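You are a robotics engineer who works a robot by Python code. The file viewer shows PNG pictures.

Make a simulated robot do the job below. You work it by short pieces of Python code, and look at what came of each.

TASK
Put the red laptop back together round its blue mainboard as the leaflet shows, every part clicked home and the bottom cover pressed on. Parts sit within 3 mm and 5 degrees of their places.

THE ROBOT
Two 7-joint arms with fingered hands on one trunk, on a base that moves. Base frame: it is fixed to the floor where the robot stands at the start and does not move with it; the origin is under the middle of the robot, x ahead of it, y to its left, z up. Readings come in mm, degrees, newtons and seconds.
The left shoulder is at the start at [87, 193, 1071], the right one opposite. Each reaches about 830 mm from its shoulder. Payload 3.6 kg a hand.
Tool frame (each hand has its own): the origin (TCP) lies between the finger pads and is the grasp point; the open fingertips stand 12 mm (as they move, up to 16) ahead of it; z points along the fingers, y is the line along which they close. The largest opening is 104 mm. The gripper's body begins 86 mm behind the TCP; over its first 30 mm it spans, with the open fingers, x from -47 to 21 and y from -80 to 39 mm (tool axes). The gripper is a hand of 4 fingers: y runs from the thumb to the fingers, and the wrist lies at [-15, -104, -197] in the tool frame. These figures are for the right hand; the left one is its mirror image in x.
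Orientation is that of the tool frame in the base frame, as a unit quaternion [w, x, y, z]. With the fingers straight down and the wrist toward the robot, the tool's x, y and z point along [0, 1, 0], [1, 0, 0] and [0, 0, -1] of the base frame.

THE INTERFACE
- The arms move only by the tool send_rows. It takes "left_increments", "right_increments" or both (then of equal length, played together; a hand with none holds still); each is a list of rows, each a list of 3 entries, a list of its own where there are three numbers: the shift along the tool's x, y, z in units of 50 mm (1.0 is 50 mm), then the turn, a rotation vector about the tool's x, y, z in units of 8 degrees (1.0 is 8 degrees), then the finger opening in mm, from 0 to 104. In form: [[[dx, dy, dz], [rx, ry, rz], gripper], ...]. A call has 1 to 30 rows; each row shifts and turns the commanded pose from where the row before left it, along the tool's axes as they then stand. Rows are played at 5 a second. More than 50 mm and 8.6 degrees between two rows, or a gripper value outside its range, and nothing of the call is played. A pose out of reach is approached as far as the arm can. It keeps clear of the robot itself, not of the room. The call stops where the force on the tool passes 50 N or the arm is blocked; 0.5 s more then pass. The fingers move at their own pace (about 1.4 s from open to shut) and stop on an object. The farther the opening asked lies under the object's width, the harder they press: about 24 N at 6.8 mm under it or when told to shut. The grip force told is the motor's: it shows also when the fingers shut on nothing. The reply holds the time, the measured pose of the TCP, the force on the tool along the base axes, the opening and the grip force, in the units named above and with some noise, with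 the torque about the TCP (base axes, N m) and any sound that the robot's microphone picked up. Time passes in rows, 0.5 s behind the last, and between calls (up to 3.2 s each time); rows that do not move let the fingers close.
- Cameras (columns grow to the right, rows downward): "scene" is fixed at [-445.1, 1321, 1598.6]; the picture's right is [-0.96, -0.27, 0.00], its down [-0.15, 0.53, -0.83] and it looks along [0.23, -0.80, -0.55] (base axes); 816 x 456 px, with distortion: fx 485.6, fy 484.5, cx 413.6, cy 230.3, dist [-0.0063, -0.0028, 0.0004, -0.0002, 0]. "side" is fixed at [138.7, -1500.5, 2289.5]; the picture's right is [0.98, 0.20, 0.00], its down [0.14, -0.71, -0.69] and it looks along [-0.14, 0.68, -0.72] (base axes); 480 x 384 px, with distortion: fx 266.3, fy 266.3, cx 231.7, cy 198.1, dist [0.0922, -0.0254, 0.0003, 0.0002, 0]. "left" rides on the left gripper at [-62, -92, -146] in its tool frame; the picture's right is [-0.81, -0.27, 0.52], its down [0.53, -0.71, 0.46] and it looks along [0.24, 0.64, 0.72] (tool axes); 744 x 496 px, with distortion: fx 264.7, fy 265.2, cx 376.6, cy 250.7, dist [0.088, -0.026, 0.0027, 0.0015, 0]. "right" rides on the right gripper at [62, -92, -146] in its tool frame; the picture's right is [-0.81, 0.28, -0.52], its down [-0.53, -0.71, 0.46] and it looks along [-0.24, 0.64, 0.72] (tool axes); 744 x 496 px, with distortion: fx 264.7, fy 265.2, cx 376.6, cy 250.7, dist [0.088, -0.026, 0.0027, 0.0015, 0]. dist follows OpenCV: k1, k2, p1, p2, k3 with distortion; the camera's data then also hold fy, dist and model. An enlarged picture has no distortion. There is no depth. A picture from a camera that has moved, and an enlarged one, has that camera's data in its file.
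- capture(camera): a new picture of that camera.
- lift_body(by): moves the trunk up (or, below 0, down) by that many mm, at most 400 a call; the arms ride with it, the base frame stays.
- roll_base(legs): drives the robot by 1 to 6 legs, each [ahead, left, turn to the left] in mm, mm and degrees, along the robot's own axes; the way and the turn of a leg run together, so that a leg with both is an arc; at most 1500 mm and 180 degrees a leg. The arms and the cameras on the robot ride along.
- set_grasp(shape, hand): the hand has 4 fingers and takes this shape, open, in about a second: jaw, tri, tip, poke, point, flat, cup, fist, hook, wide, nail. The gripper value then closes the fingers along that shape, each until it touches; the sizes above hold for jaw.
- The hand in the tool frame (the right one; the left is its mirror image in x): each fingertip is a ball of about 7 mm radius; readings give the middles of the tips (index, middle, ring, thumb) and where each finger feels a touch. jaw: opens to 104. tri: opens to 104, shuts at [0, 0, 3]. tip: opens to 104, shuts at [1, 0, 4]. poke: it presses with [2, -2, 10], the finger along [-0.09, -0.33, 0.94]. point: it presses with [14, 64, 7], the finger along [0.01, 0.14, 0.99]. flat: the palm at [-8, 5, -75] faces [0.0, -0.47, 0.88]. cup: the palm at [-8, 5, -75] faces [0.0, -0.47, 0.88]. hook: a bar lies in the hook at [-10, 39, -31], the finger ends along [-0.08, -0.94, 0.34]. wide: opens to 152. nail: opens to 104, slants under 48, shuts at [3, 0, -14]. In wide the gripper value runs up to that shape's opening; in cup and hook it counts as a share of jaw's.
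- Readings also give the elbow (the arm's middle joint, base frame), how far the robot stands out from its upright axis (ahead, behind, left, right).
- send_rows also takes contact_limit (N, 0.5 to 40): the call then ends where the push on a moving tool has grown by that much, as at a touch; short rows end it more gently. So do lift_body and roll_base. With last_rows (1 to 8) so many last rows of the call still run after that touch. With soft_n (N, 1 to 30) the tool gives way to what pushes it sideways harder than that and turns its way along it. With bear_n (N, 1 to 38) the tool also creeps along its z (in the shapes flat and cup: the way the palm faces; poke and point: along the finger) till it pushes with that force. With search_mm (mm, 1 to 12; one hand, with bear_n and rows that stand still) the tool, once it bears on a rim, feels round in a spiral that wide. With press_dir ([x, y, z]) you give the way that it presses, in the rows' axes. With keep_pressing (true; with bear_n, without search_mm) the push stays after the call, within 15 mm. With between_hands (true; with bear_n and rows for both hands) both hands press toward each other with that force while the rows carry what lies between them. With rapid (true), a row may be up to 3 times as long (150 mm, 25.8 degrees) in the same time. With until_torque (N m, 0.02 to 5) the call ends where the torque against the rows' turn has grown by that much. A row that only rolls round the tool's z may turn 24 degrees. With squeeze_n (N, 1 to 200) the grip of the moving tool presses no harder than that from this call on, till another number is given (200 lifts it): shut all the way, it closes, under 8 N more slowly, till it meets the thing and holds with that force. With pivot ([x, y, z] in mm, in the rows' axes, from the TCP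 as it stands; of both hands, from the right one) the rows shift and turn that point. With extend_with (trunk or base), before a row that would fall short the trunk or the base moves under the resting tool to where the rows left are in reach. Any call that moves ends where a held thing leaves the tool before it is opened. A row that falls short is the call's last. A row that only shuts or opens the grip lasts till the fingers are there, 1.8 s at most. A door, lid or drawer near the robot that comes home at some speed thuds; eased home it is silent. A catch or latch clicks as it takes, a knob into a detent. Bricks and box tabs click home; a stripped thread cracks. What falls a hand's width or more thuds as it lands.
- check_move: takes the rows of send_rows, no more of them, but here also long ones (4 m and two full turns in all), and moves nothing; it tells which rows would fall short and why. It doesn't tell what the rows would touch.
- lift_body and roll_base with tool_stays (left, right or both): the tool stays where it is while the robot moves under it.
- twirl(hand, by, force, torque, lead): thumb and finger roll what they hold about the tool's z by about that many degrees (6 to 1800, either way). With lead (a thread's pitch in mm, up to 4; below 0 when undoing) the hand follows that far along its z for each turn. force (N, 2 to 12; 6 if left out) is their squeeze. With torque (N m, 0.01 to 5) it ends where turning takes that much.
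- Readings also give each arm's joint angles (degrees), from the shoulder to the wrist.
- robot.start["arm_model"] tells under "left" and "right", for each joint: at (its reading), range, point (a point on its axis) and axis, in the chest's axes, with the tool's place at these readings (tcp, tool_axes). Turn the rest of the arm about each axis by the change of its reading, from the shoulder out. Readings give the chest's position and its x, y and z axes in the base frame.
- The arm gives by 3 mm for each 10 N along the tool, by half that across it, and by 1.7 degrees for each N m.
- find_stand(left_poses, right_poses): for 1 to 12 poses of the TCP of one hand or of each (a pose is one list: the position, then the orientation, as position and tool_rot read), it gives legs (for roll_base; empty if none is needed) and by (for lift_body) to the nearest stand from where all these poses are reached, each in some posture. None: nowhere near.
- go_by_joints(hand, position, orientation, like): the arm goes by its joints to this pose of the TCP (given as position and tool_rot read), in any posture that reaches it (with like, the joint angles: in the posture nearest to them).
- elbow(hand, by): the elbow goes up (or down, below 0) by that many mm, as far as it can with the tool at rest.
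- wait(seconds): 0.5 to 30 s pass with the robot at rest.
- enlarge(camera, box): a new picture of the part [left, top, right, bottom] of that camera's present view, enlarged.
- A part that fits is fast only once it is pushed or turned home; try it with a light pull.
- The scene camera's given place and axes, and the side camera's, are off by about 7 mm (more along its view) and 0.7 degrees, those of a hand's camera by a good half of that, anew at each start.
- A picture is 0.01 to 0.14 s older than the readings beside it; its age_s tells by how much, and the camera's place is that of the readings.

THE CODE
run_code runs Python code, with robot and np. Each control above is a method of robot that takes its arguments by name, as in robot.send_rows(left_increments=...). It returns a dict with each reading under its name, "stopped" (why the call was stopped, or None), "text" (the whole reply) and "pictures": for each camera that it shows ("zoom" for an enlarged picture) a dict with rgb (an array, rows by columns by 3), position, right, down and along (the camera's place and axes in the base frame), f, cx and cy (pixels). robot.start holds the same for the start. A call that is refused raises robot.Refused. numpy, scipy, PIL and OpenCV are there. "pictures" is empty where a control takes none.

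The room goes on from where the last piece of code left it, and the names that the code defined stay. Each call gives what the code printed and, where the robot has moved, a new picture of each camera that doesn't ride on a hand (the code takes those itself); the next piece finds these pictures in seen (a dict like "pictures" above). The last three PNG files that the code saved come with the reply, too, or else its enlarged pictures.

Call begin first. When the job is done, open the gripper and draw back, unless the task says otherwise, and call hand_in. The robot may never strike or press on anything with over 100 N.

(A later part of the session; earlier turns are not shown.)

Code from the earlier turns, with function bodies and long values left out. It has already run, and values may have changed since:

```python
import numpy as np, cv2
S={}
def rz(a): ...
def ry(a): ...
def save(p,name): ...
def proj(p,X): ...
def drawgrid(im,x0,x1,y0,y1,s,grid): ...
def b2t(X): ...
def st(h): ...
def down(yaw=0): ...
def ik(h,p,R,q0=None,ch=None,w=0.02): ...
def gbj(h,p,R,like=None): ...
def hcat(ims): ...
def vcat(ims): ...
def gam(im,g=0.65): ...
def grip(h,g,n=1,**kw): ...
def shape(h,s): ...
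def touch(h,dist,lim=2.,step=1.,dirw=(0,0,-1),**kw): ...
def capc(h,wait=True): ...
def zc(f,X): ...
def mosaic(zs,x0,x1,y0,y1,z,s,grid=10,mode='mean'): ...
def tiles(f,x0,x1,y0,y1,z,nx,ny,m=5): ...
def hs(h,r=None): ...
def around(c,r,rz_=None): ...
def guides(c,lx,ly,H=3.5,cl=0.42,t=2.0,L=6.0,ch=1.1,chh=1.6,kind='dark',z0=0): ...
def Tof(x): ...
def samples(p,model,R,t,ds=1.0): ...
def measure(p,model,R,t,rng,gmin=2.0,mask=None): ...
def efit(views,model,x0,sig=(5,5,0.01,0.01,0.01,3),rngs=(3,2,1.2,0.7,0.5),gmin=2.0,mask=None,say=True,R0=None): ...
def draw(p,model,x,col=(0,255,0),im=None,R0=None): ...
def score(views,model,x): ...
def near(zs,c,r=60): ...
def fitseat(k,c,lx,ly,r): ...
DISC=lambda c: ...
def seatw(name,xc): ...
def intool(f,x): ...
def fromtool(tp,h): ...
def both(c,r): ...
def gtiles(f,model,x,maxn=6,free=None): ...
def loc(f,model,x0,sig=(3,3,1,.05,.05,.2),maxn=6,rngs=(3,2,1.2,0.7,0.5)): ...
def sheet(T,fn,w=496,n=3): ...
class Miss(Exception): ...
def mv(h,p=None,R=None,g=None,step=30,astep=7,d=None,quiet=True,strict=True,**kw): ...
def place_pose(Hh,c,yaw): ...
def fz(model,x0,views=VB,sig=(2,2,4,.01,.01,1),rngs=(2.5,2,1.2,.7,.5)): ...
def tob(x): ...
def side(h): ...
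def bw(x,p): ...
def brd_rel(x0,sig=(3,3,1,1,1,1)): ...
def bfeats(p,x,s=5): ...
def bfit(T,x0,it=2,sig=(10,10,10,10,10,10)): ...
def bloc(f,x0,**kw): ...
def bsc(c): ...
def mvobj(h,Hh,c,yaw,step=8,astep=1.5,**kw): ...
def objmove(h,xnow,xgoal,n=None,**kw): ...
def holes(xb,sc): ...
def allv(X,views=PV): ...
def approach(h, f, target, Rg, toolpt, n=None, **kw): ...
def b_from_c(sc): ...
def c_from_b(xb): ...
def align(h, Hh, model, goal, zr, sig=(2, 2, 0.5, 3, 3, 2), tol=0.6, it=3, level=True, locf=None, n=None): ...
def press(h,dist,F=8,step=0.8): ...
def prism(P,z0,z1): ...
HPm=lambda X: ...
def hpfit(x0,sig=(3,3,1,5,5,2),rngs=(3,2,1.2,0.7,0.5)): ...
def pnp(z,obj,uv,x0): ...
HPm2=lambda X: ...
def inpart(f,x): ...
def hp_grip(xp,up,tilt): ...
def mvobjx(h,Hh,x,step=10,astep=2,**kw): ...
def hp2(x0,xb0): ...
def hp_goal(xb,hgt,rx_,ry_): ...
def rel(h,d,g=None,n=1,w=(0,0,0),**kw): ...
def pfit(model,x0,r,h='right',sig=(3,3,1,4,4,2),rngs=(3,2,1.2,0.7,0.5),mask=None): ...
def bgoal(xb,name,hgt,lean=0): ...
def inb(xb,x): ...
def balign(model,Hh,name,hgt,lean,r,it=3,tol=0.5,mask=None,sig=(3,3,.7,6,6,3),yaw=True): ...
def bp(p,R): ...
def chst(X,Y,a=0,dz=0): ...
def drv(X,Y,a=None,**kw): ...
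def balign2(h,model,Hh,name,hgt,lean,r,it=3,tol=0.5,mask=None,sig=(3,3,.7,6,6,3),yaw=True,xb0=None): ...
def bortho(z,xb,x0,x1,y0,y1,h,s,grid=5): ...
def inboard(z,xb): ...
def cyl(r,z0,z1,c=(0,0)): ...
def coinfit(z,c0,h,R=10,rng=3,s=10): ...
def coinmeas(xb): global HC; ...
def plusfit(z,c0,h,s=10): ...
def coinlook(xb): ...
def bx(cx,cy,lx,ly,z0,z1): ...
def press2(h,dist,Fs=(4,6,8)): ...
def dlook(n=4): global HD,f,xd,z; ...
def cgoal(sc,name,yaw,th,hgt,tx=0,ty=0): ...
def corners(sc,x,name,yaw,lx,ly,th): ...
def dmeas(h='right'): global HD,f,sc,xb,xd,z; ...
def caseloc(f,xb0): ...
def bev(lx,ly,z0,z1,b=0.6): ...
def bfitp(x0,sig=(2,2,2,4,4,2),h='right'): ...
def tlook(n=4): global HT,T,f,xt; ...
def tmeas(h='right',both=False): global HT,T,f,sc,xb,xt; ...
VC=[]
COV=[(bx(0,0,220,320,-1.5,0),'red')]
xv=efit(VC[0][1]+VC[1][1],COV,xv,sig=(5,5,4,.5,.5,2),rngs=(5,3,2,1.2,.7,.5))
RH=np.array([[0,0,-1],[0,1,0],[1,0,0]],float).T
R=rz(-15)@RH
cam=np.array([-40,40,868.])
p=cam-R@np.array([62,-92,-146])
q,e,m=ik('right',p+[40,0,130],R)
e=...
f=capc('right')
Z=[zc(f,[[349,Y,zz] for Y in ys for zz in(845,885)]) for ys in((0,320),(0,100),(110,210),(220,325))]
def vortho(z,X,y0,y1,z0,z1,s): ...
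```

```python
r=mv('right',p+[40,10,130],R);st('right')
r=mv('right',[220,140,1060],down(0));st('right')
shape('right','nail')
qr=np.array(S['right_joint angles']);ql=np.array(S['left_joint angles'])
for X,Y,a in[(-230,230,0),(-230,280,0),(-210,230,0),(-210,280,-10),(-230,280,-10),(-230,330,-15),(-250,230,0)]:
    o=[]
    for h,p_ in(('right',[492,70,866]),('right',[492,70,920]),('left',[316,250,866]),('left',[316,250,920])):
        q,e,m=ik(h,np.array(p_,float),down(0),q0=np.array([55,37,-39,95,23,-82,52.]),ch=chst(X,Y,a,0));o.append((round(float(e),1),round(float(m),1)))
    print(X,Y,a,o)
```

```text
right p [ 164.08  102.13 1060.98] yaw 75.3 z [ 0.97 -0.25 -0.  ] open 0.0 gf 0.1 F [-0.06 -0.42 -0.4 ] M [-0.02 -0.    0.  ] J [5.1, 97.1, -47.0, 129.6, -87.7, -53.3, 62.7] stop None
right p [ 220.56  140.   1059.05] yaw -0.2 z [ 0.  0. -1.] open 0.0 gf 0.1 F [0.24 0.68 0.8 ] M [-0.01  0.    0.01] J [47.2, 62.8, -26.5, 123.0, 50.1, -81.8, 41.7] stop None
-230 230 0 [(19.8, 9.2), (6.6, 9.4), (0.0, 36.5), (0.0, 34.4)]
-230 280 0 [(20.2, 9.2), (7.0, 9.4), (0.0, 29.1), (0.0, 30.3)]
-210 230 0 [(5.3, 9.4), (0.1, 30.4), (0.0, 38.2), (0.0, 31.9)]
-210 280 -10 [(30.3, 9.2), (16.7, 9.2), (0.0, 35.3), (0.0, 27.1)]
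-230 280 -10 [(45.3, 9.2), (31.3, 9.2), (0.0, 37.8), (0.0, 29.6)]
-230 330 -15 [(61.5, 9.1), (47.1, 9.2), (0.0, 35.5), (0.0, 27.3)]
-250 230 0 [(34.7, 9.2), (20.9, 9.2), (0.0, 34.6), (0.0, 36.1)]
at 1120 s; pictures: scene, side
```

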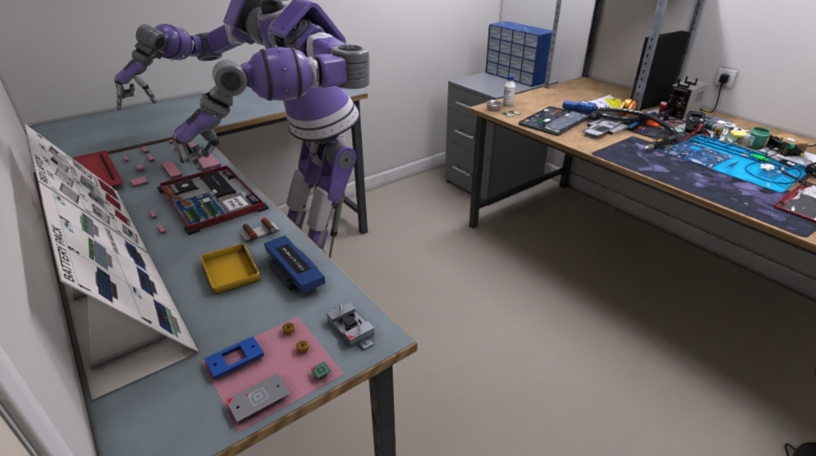

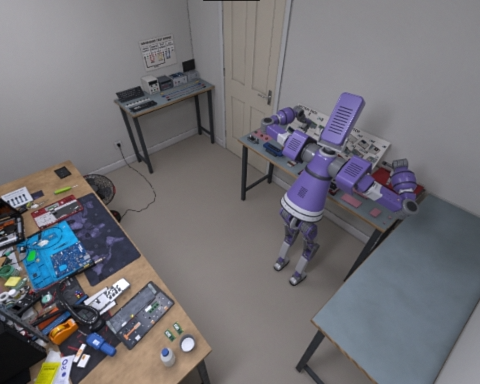

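```python
for X,Y,a,dz in[(-230,230,15,0),(-230,200,20,0),(-230,260,20,0),(-230,200,25,0),(-220,230,20,0),(-230,230,15,-80),(-230,230,0,-80)]:
    o=[]
    for h,p_ in(('right',[492,70,866]),('right',[492,70,920]),('left',[316,250,866]),('left',[316,250,920])):
        q,e,m=ik(h,np.array(p_,float),down(0),q0=np.array([55,37,-39,95,23,-82,52.]),ch=chst(X,Y,a,dz));o.append((round(float(e),1),round(float(m),1),round(q[3])))
    print(X,Y,a,dz,o)
COVS=[(bx(0,0,220,320,-1.6,0),'red'),(bx(-88,0,8,240,0,3.2),'-red'),(bx(88,0,8,240,0,3.2),'-red')]
r=mv('right',[368,160,905],down(0),g=18);hs('right',r)
f=capc('right');T=tiles(f,340,575,60,330,874,3,3)
xv=efit(T,COVS[:1],xv,sig=(3,3,2,.3,.3,1));xs_=efit(T,COVS[1:2],xv,sig=(3,3,.01,.01,.01,.01));xs2=efit(T,COVS[2:],xv,sig=(3,3,.01,.01,.01,.01))
z=zc(f,around([370,170,875],35,3))
save(hcat([draw(f,COVS,xv),draw(z,COVS,xv)]),'a.png')
```

```text
-230 230 15 0 [(0.0, 38.7, 41), (0.0, 50.0, 52), (0.0, 19.3, 66), (0.0, 20.7, 73)]
-230 200 20 0 [(0.0, 47.5, 49), (0.0, 55.3, 59), (0.0, 17.6, 63), (0.0, 19.1, 71)]
-230 260 20 0 [(0.0, 47.2, 49), (0.0, 56.8, 59), (0.0, 8.7, 55), (0.0, 10.4, 64)]
-230 200 25 0 [(0.0, 54.8, 57), (0.0, 54.3, 65), (0.0, 11.4, 57), (0.0, 13.1, 65)]
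-220 230 20 0 [(0.0, 52.8, 55), (0.0, 55.3, 64), (0.0, 14.9, 63), (0.0, 16.2, 71)]
-230 230 15 -80 [(0.0, 53.7, 56), (0.0, 46.5, 61), (0.0, 21.0, 76), (0.0, 20.9, 80)]
-230 230 0 -80 [(1.8, 10.1, 12), (0.1, 27.4, 29), (0.0, 30.7, 91), (0.0, 23.5, 95)]
right [368.83 159.9  905.46] yaw -0.1 open 19.0 gf 0.1 F [0.02 0.14 0.8 ] idx [  3.   16.1 -14.2] th [  2.2 -17.6 -15.4] |  
efit [457.89 160.64 873.57  -0.    -0.     0.25] n 152 med 0.02
efit [458.03 160.57 873.57  -0.    -0.     0.25] n 136 med 0.04
efit [459.22 160.62 873.57  -0.    -0.     0.25] n 148 med 0.03
at 1125 s; pictures: scene, side, a.png
```

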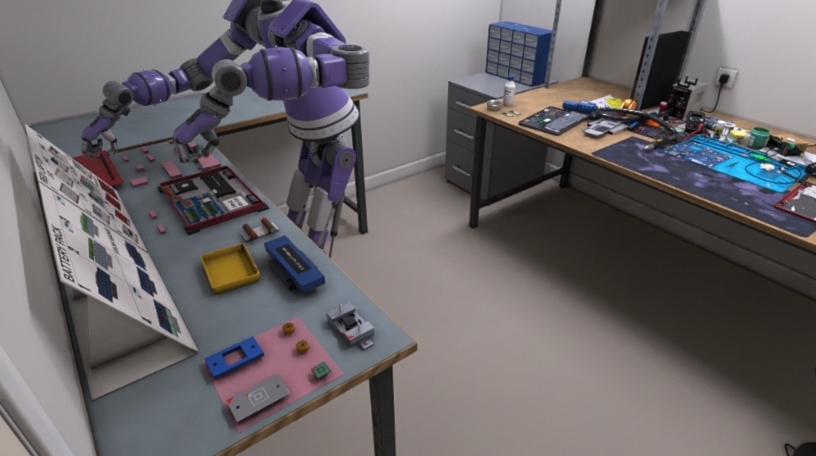

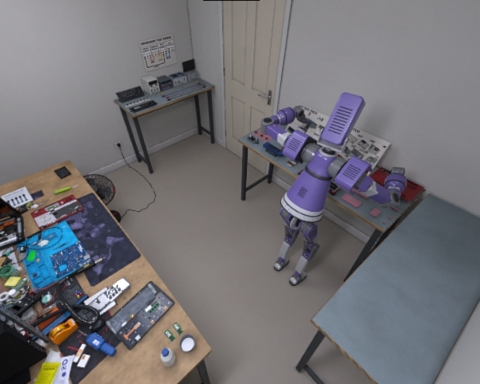

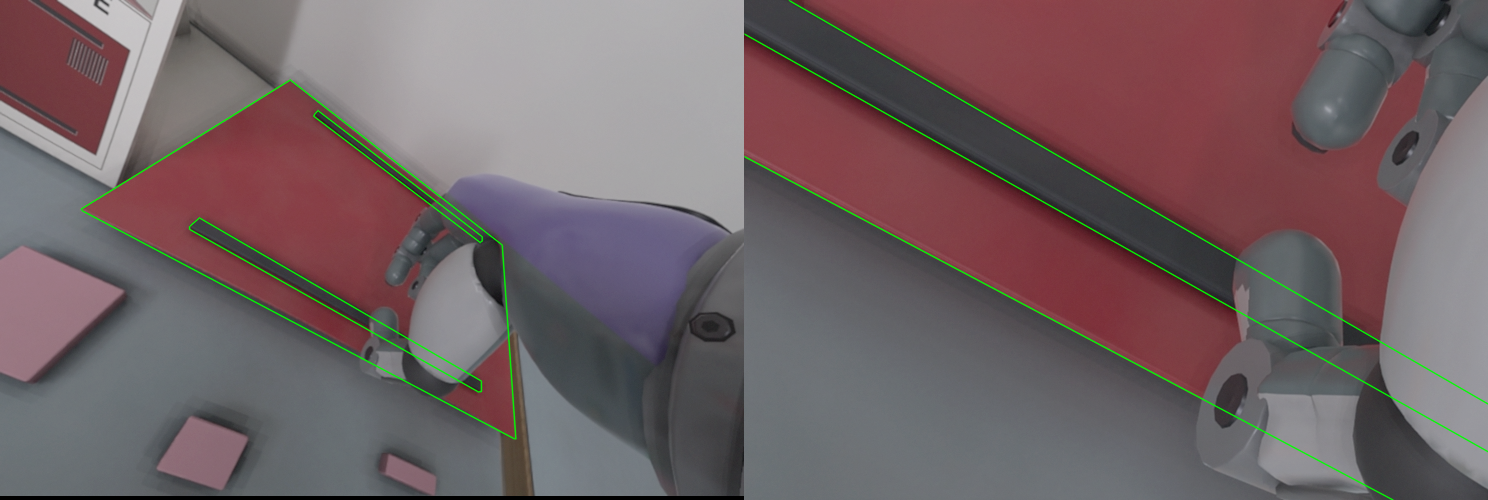

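```python
r=approach('right',f,bw(xs_,[-88,0,5.5]),down(xv[5]),[2.5,-0.8,-7],contact_limit=2);hs('right',r)
r=touch('right',9,2.0,0.7)
r=grip('right',18,n=3,bear_n=2);hs('right',r)
r=grip('right',0,n=6,bear_n=2,squeeze_n=7);hs('right',r)
f=capc('right');z=zc(f,around([370,165,875],25,3))
save(hcat([gam(z['rgb']),draw(z,COVS,xv)]),'a.png')
```

```text
right [370.22 157.63 872.21] yaw -0.0 open 18.7 gf 0.0 F [-0.52 -0.14  0.3 ] idx [  3.   16.1 -14.2] th [  2.1 -17.1 -14.6] |  
touch [370.85 158.   867.25] F [-0.64 -0.48  1.4 ] M [-0.02  0.01 -0.01] open 18.1 | stopped in row 11 (right hand): the force on the tool changed by as much as was asked; the commanded pose now lies on the row's line, as far along as the tool got | right_touch: [[5.9, 11.5, -7.4], -, -, -]
right [370.61 158.21 867.64] yaw -0.0 open 18.1 gf 0.0 F [ 0.63 -0.74  2.04] idx [  3.1  15.7 -12.7] th [  2.1 -17.1 -14.6] |  left_mean force: [0.37, 0.15, -0.24] | right_mean force: [0.97, 0.05, 2.04] | right_touch: [[6.6, 12.3, -6.6], -, -, -]
right [370.54 158.37 866.76] yaw -0.0 open 5.1 gf 5.8 F [ 0.93 -0.15  1.73] idx [  4.3   8.2 -14.1] th [  2.5 -12.4 -14.8] |  left_mean force: [-0.09, 0.14, -0.02] | right_mean force: [0.68, 0.65, 1.73] | right_touch: [[2.8, 5.4, -8.1], -, -, [1.0, -6.5, -10.1]]
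at 1132 s; pictures: scene, side, a.png
```

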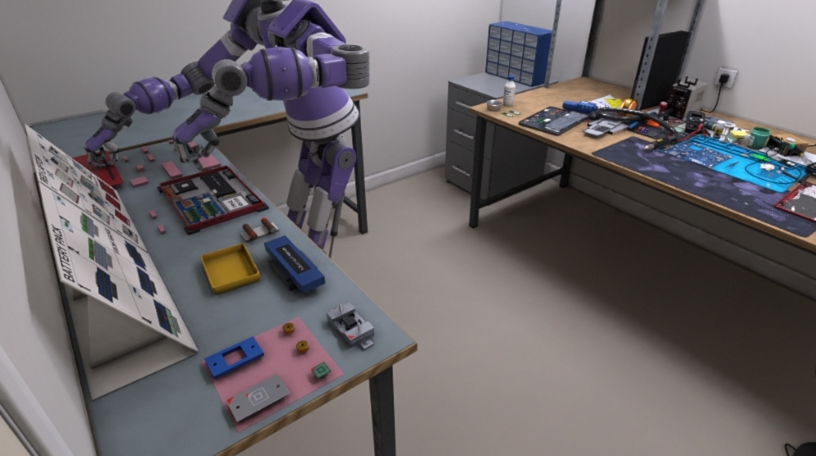

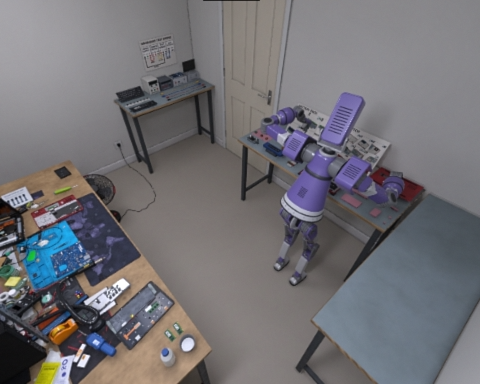

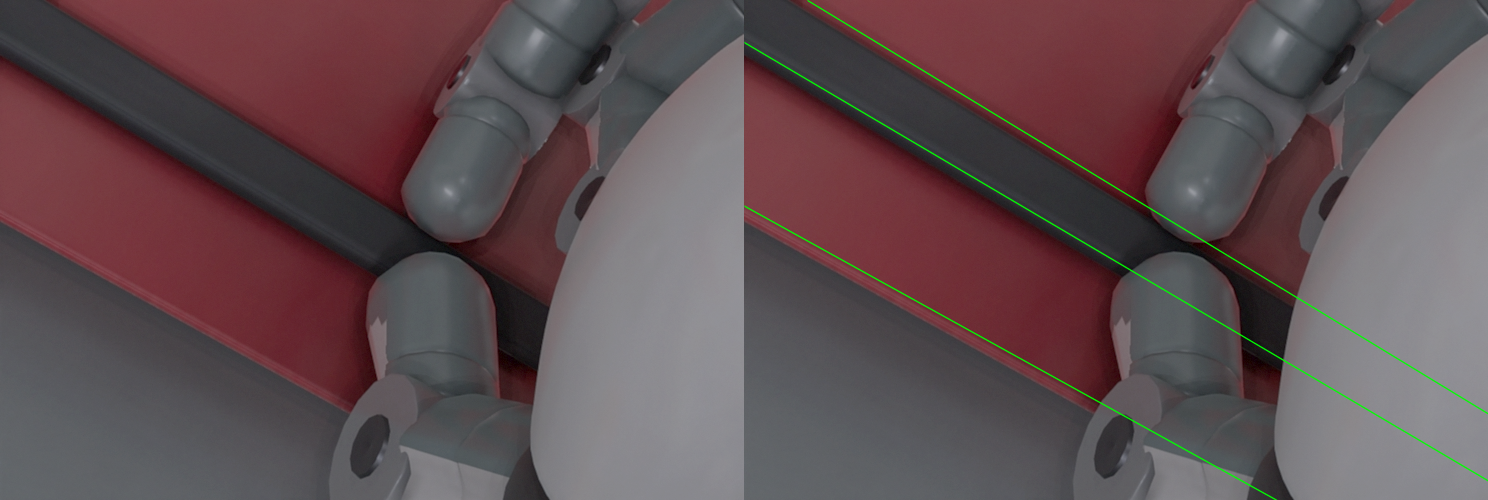

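```python
def cfit(x0,h='right',sig=(3,3,3,2,2,2),model=None,nx=3,ny=3,yr=(-165,165)):
    f=capc(h);c=x0[:3];T=tiles(f,c[0]-115,c[0]+115,c[1]+yr[0],c[1]+yr[1],c[2],nx,ny)
    return f,T,efit(T,COVS if model is None else model,x0,sig=sig)
r=rel('right',[0,0,5],n=4);hs('right',r)
r=grip('right',0,n=6);hs('right',r)
f,T,x1=cfit(xv);print(x1)
z=zc(f,around([370,165,878],25,3))
save(hcat([draw(f,COVS,x1),gam(z['rgb'])]),'a.png')
```

```text
right [370.07 158.23 871.11] yaw -0.1 open 3.8 gf 7.4 F [ 0.28  0.46 -0.2 ] idx [  4.4   8.2 -12.6] th [  2.5 -12.4 -14.8] |  right_touch: [[0.1, 2.6, -8.2], -, -, [0.6, -6.4, -9.4]]
right [370.01 157.76 870.75] yaw -0.1 open 3.8 gf 6.8 F [-0.18  0.12 -0.68] idx [  4.4   8.2 -12.6] th [  2.5 -12.4 -14.8] |  left_mean force: [-0.03, -0.21, 0.05] | right_mean force: [-0.21, -0.07, -0.68] | right_touch: [[0.6, 2.1, -7.0], -, -, [0.2, -7.3, -8.7]]
efit [456.06 161.12 875.2   -0.1    0.97  -0.05] n 410 med 0.05
[456.06 161.12 875.2   -0.1    0.97  -0.05]
at 1135 s; pictures: scene, side, a.png
```

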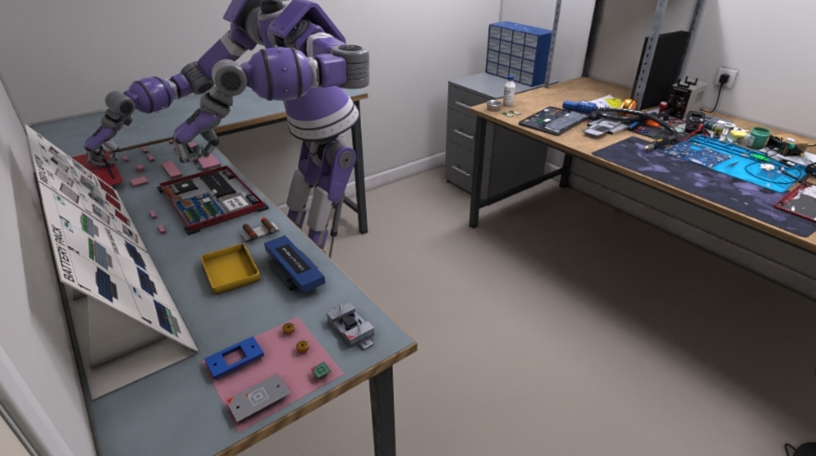

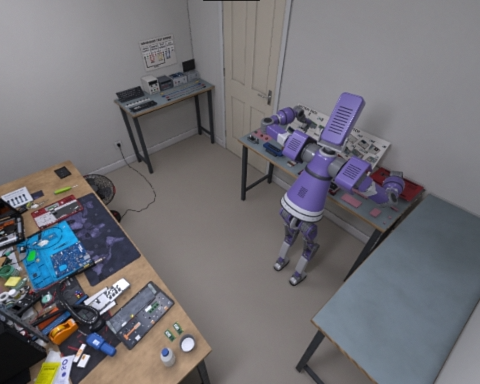

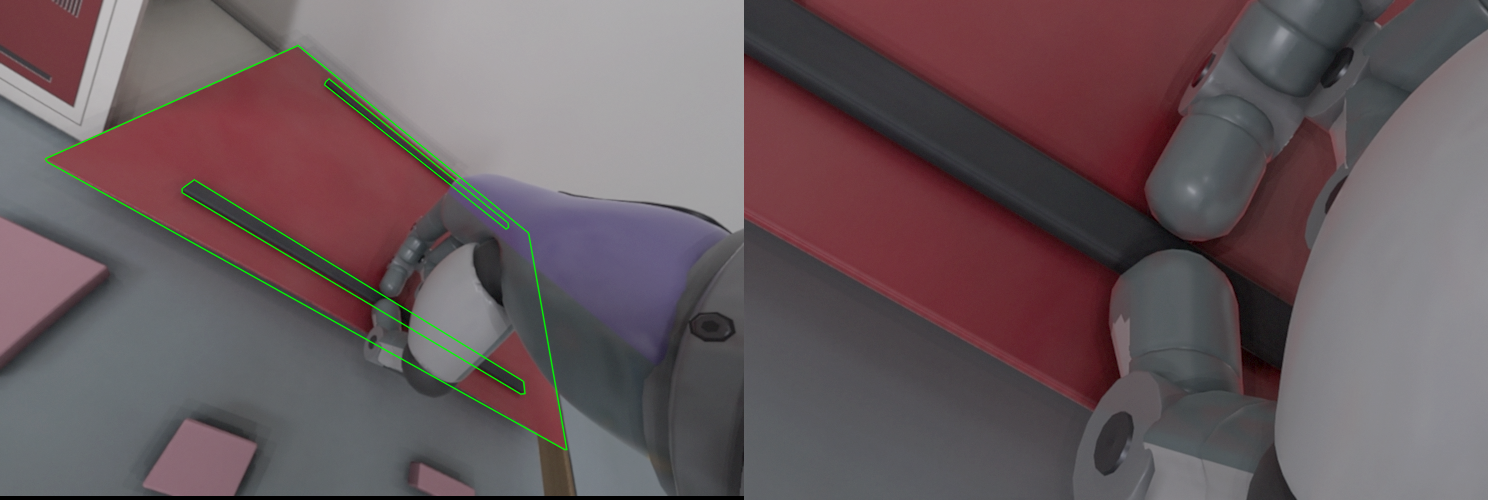

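```python
r=rel('right',[0,0,-3.5],n=3);hs('right',r)
r=rel('right',[-22,0,0],n=14,contact_limit=4);hs('right',r)
r=grip('right',0,n=3);hs('right',r)
f,T,x1=cfit(xv+[-24,0,0,0,0,0]);print(x1)
r=rel('right',[0,0,-2.5],n=3);hs('right',r)
r=grip('right',0,n=3);hs('right',r)
f,T,x1=cfit(x1);print(x1)
z=zc(f,around(bw(x1,[-88,5,2]),25,3))
save(hcat([draw(f,COVS,x1),gam(z['rgb'])]),'a.png')
```

```text
right [370.25 157.66 867.83] yaw -0.2 open 3.8 gf 7.0 F [ 0.81  1.25 -0.2 ] idx [  4.    7.2 -13.7] th [  2.5 -12.4 -14.8] |  right_touch: [[-0.5, 1.7, -7.9], -, -, [0.2, -7.4, -10.3]]
right [348.24 158.7  868.03] yaw -0.1 open 3.5 gf 6.9 F [-0.3 -0.6 -0.5] idx [  4.    7.2 -13.7] th [  2.3 -12.  -14.4] |  right_touch: [[-0.7, 2.4, -8.4], -, -, [-0.4, -7.3, -8.1]]
right [348.24 158.67 868.08] yaw -0.1 open 3.5 gf 7.2 F [ 0.72 -0.06 -0.05] idx [  4.    7.2 -13.7] th [  2.3 -12.  -14.4] |  left_mean force: [-0.11, -0.17, 0.35] | right_mean force: [0.48, 0.54, -0.05] | right_touch: [[0.2, 1.5, -8.4], -, -, [0.8, -6.4, -7.5]]
efit [434.14 159.96 874.13  -0.07  -0.16  -0.85] n 407 med 0.06
[434.14 159.96 874.13  -0.07  -0.16  -0.85]
right [348.69 158.5  867.01] yaw -0.2 open 3.7 gf 6.8 F [ 1.14 -0.01  2.8 ] idx [  4.1   7.  -14. ] th [  2.3 -12.  -14.4] |  right_touch: [[0.7, 2.8, -8.0], -, -, [-0.7, -6.7, -9.1]]
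right [348.35 158.63 866.27] yaw -0.1 open 3.7 gf 7.4 F [-0.28 -0.13  2.69] idx [  4.1   7.  -14. ] th [  2.3 -12.  -14.4] |  left_mean force: [-0.11, 0.22, 0.05] | right_mean force: [-0.06, -0.3, 2.69] | right_touch: [[1.1, 3.7, -8.1], -, -, [1.0, -6.8, -9.0]]
efit [434.05 159.93 875.94  -0.06  -2.36  -0.79] n 394 med 0.06
[434.05 159.93 875.94  -0.06  -2.36  -0.79]
at 1143 s; pictures: scene, side, a.png
```

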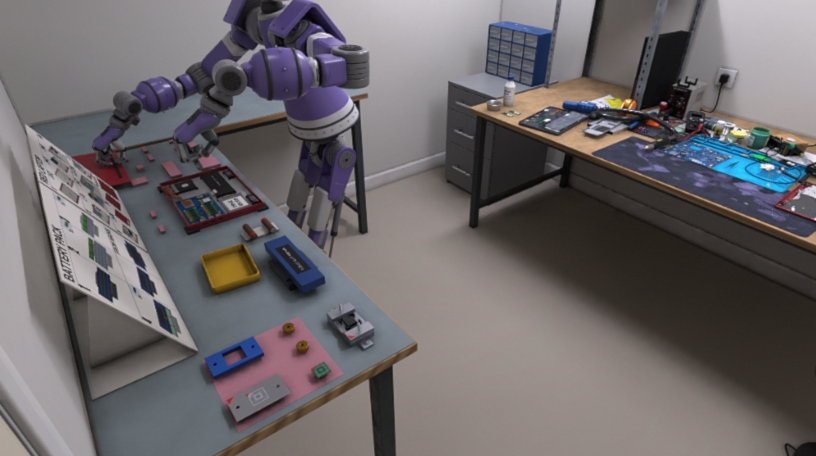

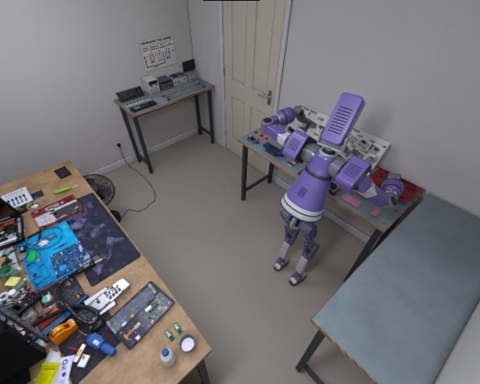

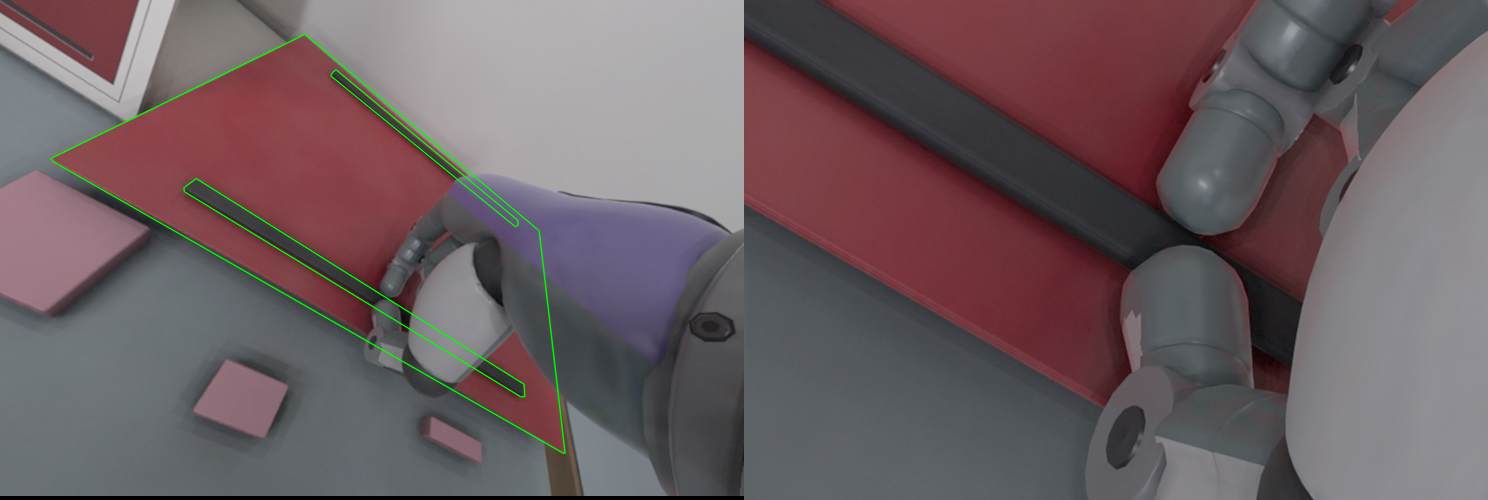

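```python
r=rel('right',[-29,0,-0.8],n=20,contact_limit=5);hs('right',r)
r=grip('right',0,n=3);hs('right',r)
f,T,x1=cfit(x1+[-29,0,-1,0,0.6,0]);print(x1)
z=zc(f,around(bw(x1,[-88,5,2]),25,3))
save(hcat([draw(f,COVS,x1),gam(z['rgb'])]),'a.png')
```

```text
right [320.32 158.41 866.53] yaw -0.1 open 3.8 gf 6.9 F [0.58 0.06 1.  ] idx [  4.1   7.  -14. ] th [  2.3 -12.  -14.4] |  right_touch: [[0.5, 1.6, -8.2], -, -, [0.2, -7.1, -8.7]]
right [320.25 157.99 866.17] yaw -0.2 open 3.8 gf 7.2 F [ 0.18 -0.02  0.56] idx [  4.1   7.  -14. ] th [  2.3 -12.  -14.4] |  left_mean force: [-0.08, -0.38, 0.08] | right_mean force: [0.13, 0.13, 0.56] | right_touch: [[-0.2, 1.9, -8.0], -, -, [-0.2, -6.9, -8.4]]
efit [405.75 161.41 874.82  -0.04  -1.9    0.64] n 403 med 0.06
[405.75 161.41 874.82  -0.04  -1.9    0.64]
at 1148 s; pictures: scene, side, a.png
```

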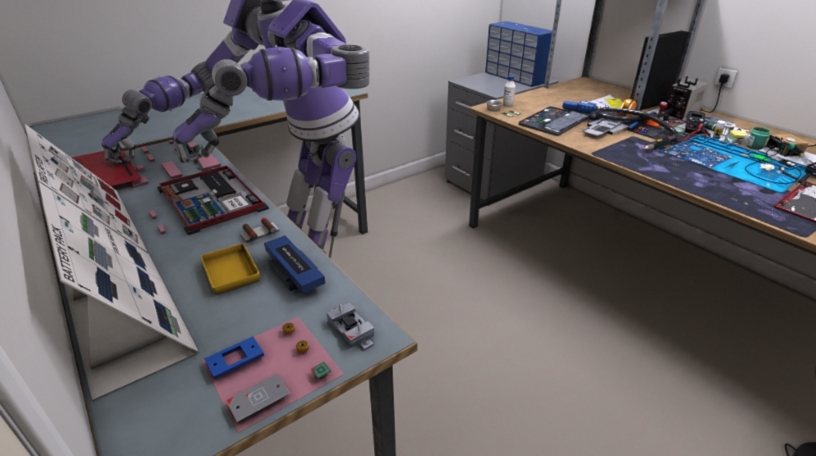

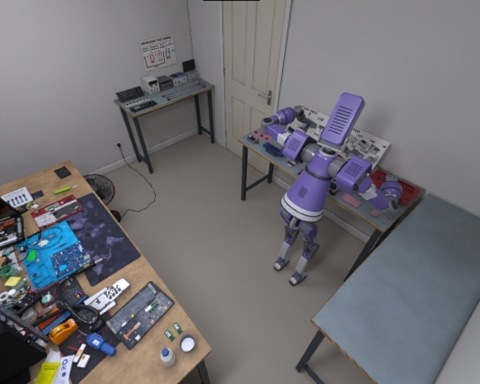

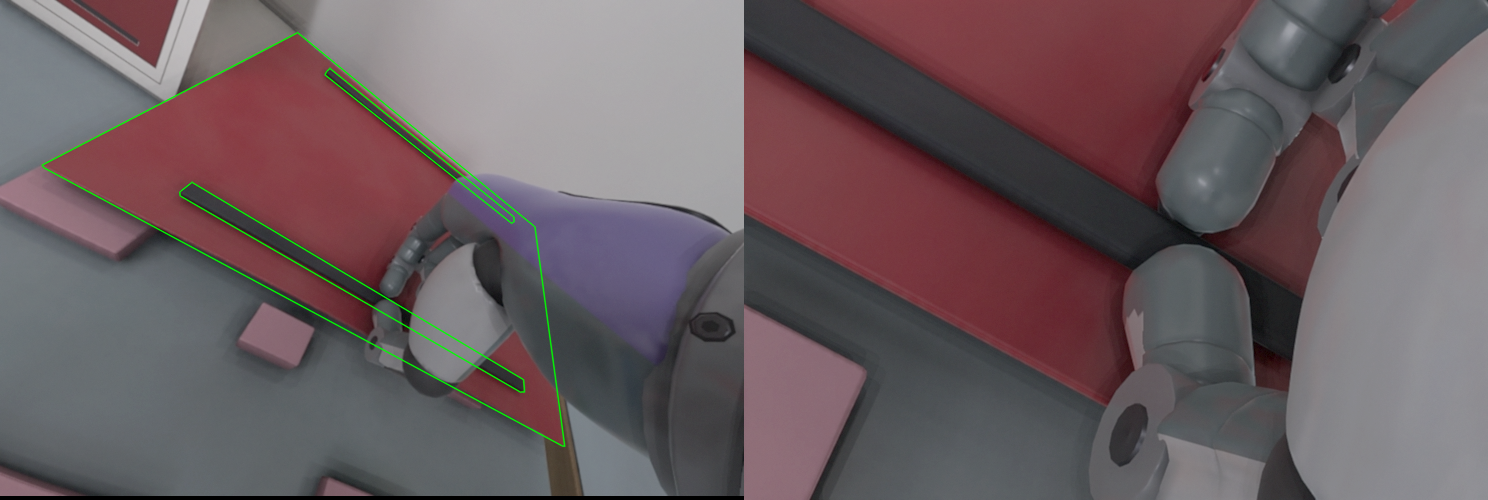

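```python
def stripz(f,x,sx):
    p,R=f['tp'];Ro,t=Tof(x);q=Ro.T@(p-t);return R.T@(bw(x,[sx,q[1],3.2])-p)
print('strip in tool',stripz(f,x1,-88))
r=rel('right',[0,0,10],n=5);r=grip('right',0,n=5);hs('right',r)
f,T,x2=cfit(x1+[0,0,4,0,3,0]);print(stripz(f,x2,-88))
r=grip('right',0,n=8,squeeze_n=11);hs('right',r)
f,T,x2=cfit(x2);print(stripz(f,x2,-88))
r=rel('right',[0,0,3],n=1);r=rel('right',[0,0,-3],n=1);r=grip('right',0,n=5);hs('right',r)
f,T,x2=cfit(x2);print(stripz(f,x2,-88))
z=zc(f,around(bw(x2,[-88,5,2]),25,3))
save(hcat([draw(f,COVS,x2),gam(z['rgb'])]),'a.png')
```

```text
strip in tool [ 0.03 -2.38 -8.88]
right [320.07 158.15 874.69] yaw -0.1 open 3.6 gf 7.5 F [ 0.09  0.05 -0.89] idx [  4.1   7.  -14. ] th [  2.3 -12.  -14.4] |  left_mean force: [0.02, 0.17, -0.02] | right_mean force: [0.01, 0.1, -0.89] | right_touch: [[0.7, 2.0, -7.6], -, -, [-0.1, -7.1, -7.4]]
efit [405.74 161.18 878.48  -0.11   1.16   0.57] n 425 med 0.06
[ 0.03 -2.36 -8.53]
right [319.97 157.98 874.82] yaw -0.1 open 2.1 gf 11.4 F [ 0.04 -0.48 -0.98] idx [  7.7   7.5 -13.3] th [  4.1 -11.5 -14.4] |  left_mean force: [-0.07, -0.01, 0.13] | right_mean force: [0.41, -0.26, -0.98] | right_touch: [[9.3, 0.0, -7.1], -, -, [6.4, -7.3, -8.0]]
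efit [405.05 171.72 878.27  -0.12   0.9    6.29] n 393 med 0.06
[-0.17 -1.98 -7.83]
right [319.95 158.61 875.04] yaw -0.1 open 2.1 gf 11.1 F [ 0.09 -0.16 -0.84] idx [  7.7   7.5 -13.3] th [  4.2 -11.8 -14.8] |  left_mean force: [0.16, -0.07, 0.2] | right_mean force: [0.18, -0.03, -0.84] | right_touch: [[8.1, 2.4, -7.7], -, -, [6.0, -7.2, -8.3]]
efit [404.86 172.03 878.13  -0.14   1.04   6.2 ] n 408 med 0.06
[-0.16 -1.93 -7.86]
at 1156 s; pictures: scene, side, a.png
```

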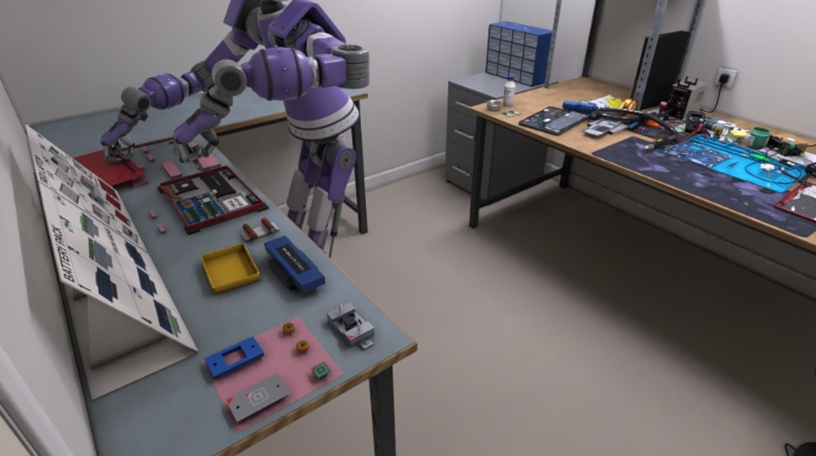

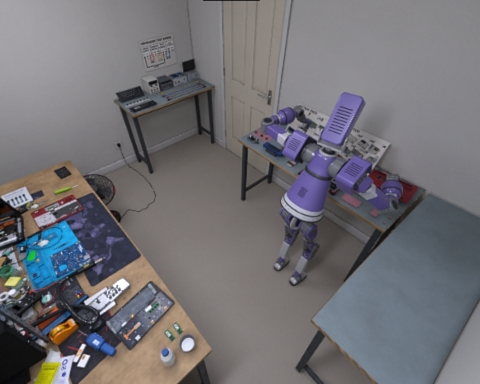

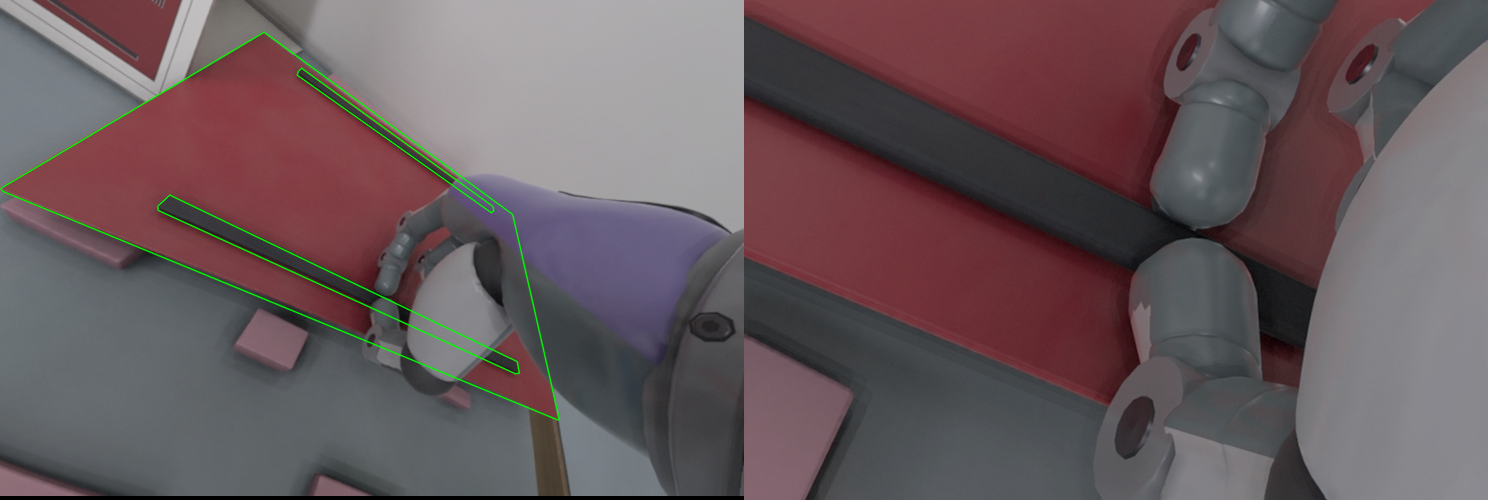

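```python
r=grip('right',0,n=4,squeeze_n=6);hs('right',r)
f,T,x2=cfit(x2);print(stripz(f,x2,-88))
r=rel('right',[0,-1,-4],n=8,w=(0,0,float(0.2-x2[5])),contact_limit=4);hs('right',r)
f,T,x2=cfit(np.r_[405,161,876,0,-0.3,0.5],sig=(6,6,3,2,2,4));print(stripz(f,x2,-88))
save(draw(f,COVS,x2),'a.png')
```

```text
right [319.83 158.8  875.04] yaw -0.0 open 1.9 gf 5.9 F [-0.15 -0.04 -0.93] idx [  3.8   7.5 -12.7] th [  3.5 -12.5 -14.1] |  left_mean force: [0.1, -0.13, 0.05] | right_mean force: [-0.06, -0.14, -0.93] | right_touch: [[-0.6, 2.1, -7.0], -, -, [0.0, -6.8, -6.9]]
efit [405.12 164.58 877.96  -0.08   0.86   1.65] n 438 med 0.06
[-0.03 -2.64 -7.28]
right [320.25 158.08 870.97] yaw -1.5 open 1.9 gf 6.3 F [-0.1 -0.7 -1.7] idx [  3.8   7.5 -12.7] th [  3.5 -12.5 -14.1] |  right_touch: [[-1.2, 2.3, -6.4], -, -, [-0.4, -7.1, -6.4]]
efit [405.14 164.1  875.6   -0.04  -0.51   1.65] n 395 med 0.06
[-0.09 -2.75 -7.31]
at 1160 s; pictures: scene, side, a.png
```

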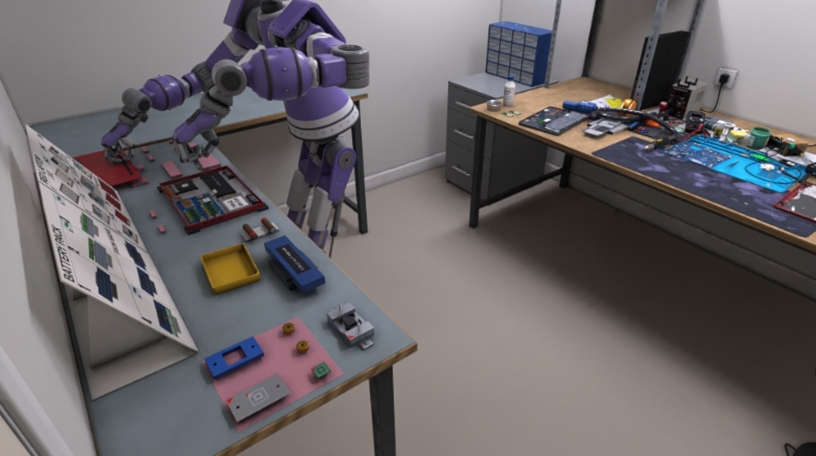

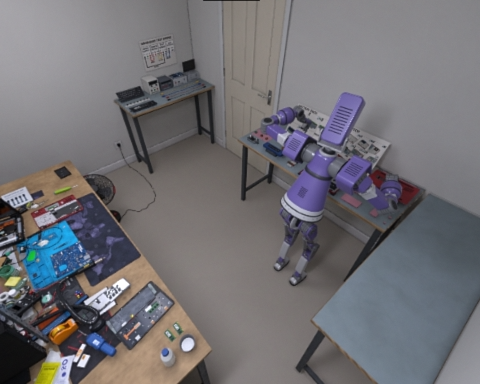

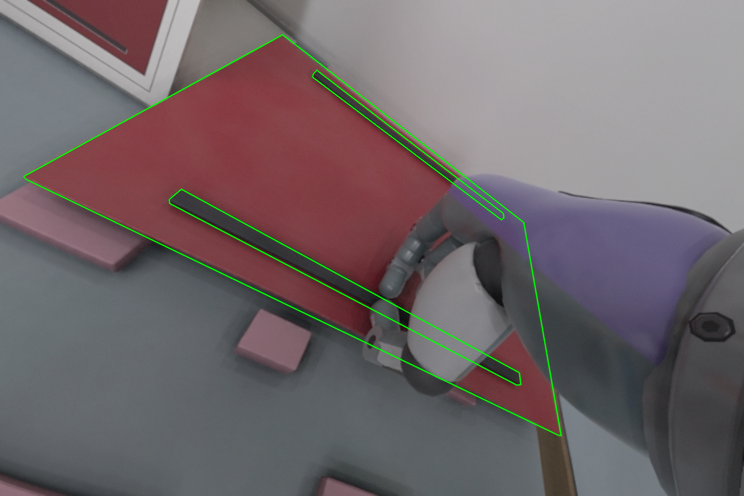

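```python
r=rel('right',[0,0,-2.2],n=3);hs('right',r)
r=grip('right',18,n=3);hs('right',r)
r=rel('right',[0,0,50],n=6);hs('right',r)
f,T,xv=cfit(np.r_[405,164,874.6,0,-1.3,1.6]);print(xv)
save(draw(f,COVS,xv),'a.png')
def gpose(xv,h,lean):
    sx,sy={'right':(97,-90),'left':(-97,90)}[h];Ro,t=Tof(xv);R=Ro@ry(lean)@down(0)
    return bw(xv,[sx,sy,0])-R@np.array([2.3 if h=='right' else -2.3,-1.2,-7.2]),R
GP={'right':gpose(xv,'right',5),'left':gpose(xv,'left',-5)};print(GP)
for X,Y,a,dz in[(-230,230,15,0),(-215,230,15,0),(-215,220,20,0),(-220,200,20,0),(-230,230,15,-80),(-230,220,15,-120),(-220,220,15,-60)]:
    o=[]
    for h in('right','left'):
      for up in(0,50):
        q,e,m=ik(h,GP[h][0]+[0,0,up],GP[h][1],q0=np.array([55,37,-39,95,23,-82,52.]),ch=chst(X,Y,a,dz));o.append((round(float(e),1),round(float(m),1),round(q[3])))
    print(X,Y,a,dz,o)
```

```text
right [320.11 157.71 869.14] yaw -1.5 open 1.9 gf 6.1 F [ 0.   0.  -0.3] idx [  3.8   7.5 -12.7] th [  3.5 -12.5 -14.1] |  right_touch: [[-1.5, 2.3, -6.8], -, -, [0.1, -6.5, -7.1]]
right [319.91 157.56 869.09] yaw -1.5 open 19.6 gf 0.0 F [-0.08  0.19 -0.25] idx [  3.5  16.9 -13.5] th [  3.  -17.2 -15.1] |  left_mean force: [-0.05, -0.06, 0.1] | right_mean force: [-0.2, 0.05, -0.25]
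right [320.25 157.56 919.2 ] yaw -1.6 open 19.6 gf 0.0 F [-0.08 -0.06  0.  ] idx [  3.5  16.9 -13.5] th [  3.  -17.2 -15.1] |  
efit [405.58 163.46 874.83  -0.01  -1.33   1.65] n 380 med 0.07
[405.58 163.46 874.83  -0.01  -1.33   1.65]
{'right': (array([505.9 ,  74.  , 869.86]), array([[-0.03,  1.  , -0.06],
       [ 1.  ,  0.03, -0.  ],
       [-0.  , -0.06, -1.  ]])), 'left': (array([307.98, 252.98, 865.5 ]), array([[-0.03,  0.99,  0.11],
       [ 1.  ,  0.03,  0.  ],
       [-0.  ,  0.11, -0.99]]))}
-230 230 15 0 [(1.4, 10.3, 12), (0.1, 33.5, 35), (0.0, 22.7, 73), (0.0, 23.8, 80)]
-215 230 15 0 [(0.1, 32.3, 34), (0.0, 44.2, 46), (0.0, 24.4, 78), (0.0, 25.4, 85)]
-215 220 20 0 [(0.0, 43.2, 45), (0.0, 52.4, 54), (0.0, 20.7, 74), (0.0, 21.6, 81)]
-220 200 20 0 [(0.0, 39.6, 42), (0.0, 49.6, 52), (0.0, 22.7, 74), (0.0, 23.8, 81)]
-230 230 15 -80 [(0.0, 39.4, 41), (0.0, 45.3, 47), (0.0, 24.1, 84), (0.0, 24.0, 88)]
-230 220 15 -120 [(0.0, 44.3, 46), (0.0, 42.1, 50), (0.0, 25.5, 88), (0.0, 24.9, 91)]
-220 220 15 -60 [(0.0, 42.7, 45), (0.0, 47.9, 51), (0.0, 26.4, 85), (0.0, 26.4, 90)]
at 1165 s; pictures: scene, side, a.png
```

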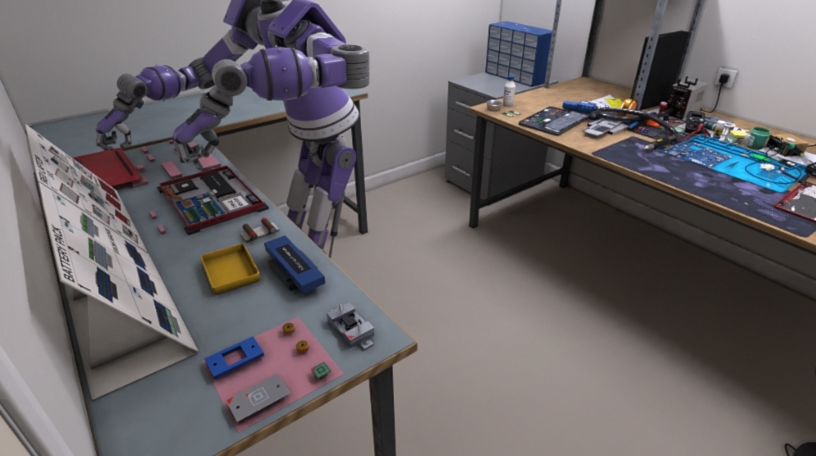

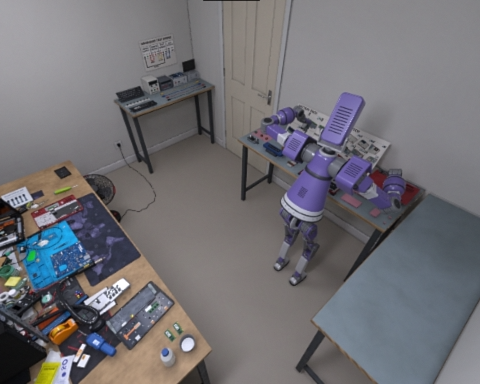

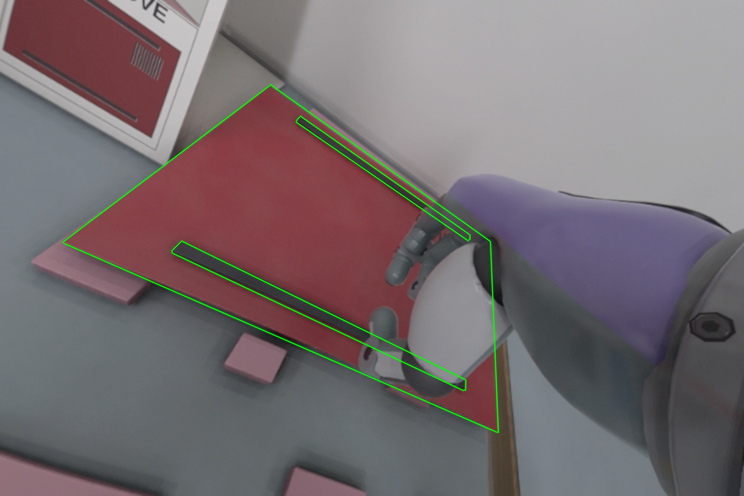

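```python
r=rel('right',[0,0,50],n=3)
shape('left','nail')
drv(-218,228,18);st('right');st('left')
r=mv('right',GP['right'][0]+[-10,0,60],GP['right'][1],g=36);st('right')
r=mv('left',[230,400,1020],down(0),g=36);st('left')
r=mv('left',GP['left'][0]+[0,0,60],GP['left'][1],g=36);st('left')
fr,Tr,xr_=cfit(xv,'right',sig=(6,6,3,1,1,2));fl,Tl,xl_=cfit(xv,'left',sig=(6,6,3,1,1,2))
save(hcat([draw(fl,COVS,xl_),draw(fr,COVS,xr_)]),'a.png')
```

```text
base [-221.16  228.56   18.05] None 
right p [390.82 150.76 970.22] yaw 16.3 z [-0.  0. -1.] open 19.6 gf 0.1 F [0.18 0.26 0.1 ] M [-0.03 -0.02  0.02] J [52.8, 43.6, -35.3, 95.7, 36.8, -72.8, 32.2] stop None
left p [  74.44  783.39 1098.95] yaw 7.9 z [-0.  0. -1.] open 94.6 gf 0.0 F [0.18 0.26 0.5 ] M [0.   0.   0.01] J [66.7, 89.2, -49.4, 101.9, 88.2, -56.0, 3.1] stop None
right p [495.68  74.31 929.01] yaw 1.6 z [-0.07  0.   -1.  ] open 35.9 gf 0.1 F [ 0.24  0.18 -0.1 ] M [-0.01  0.    0.01] J [65.4, 34.4, -34.8, 55.6, 35.4, -62.8, 22.9] stop None
left p [ 230.21  399.45 1021.29] yaw -0.1 z [-0.  0. -1.] open 36.3 gf 0.0 F [-0.43  1.06 -1.3 ] M [0.05 0.02 0.01] J [73.3, 30.6, -64.9, 112.5, 38.3, -84.1, 51.9] stop None
left p [308.   251.73 926.39] yaw 1.6 z [ 0.11  0.01 -0.99] open 36.3 gf 0.0 F [-0.7  0.1 -1.2] M [0.01 0.02 0.  ] J [68.3, 2.7, -76.3, 82.0, 15.1, -71.7, 61.6] stop None
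efit [405.17 164.42 877.65  -0.22   1.09   1.61] n 431 med 0.05
efit [405.46 163.66 873.75   0.15  -1.41   1.86] n 518 med 0.08
at 1178 s; pictures: scene, side, a.png
```

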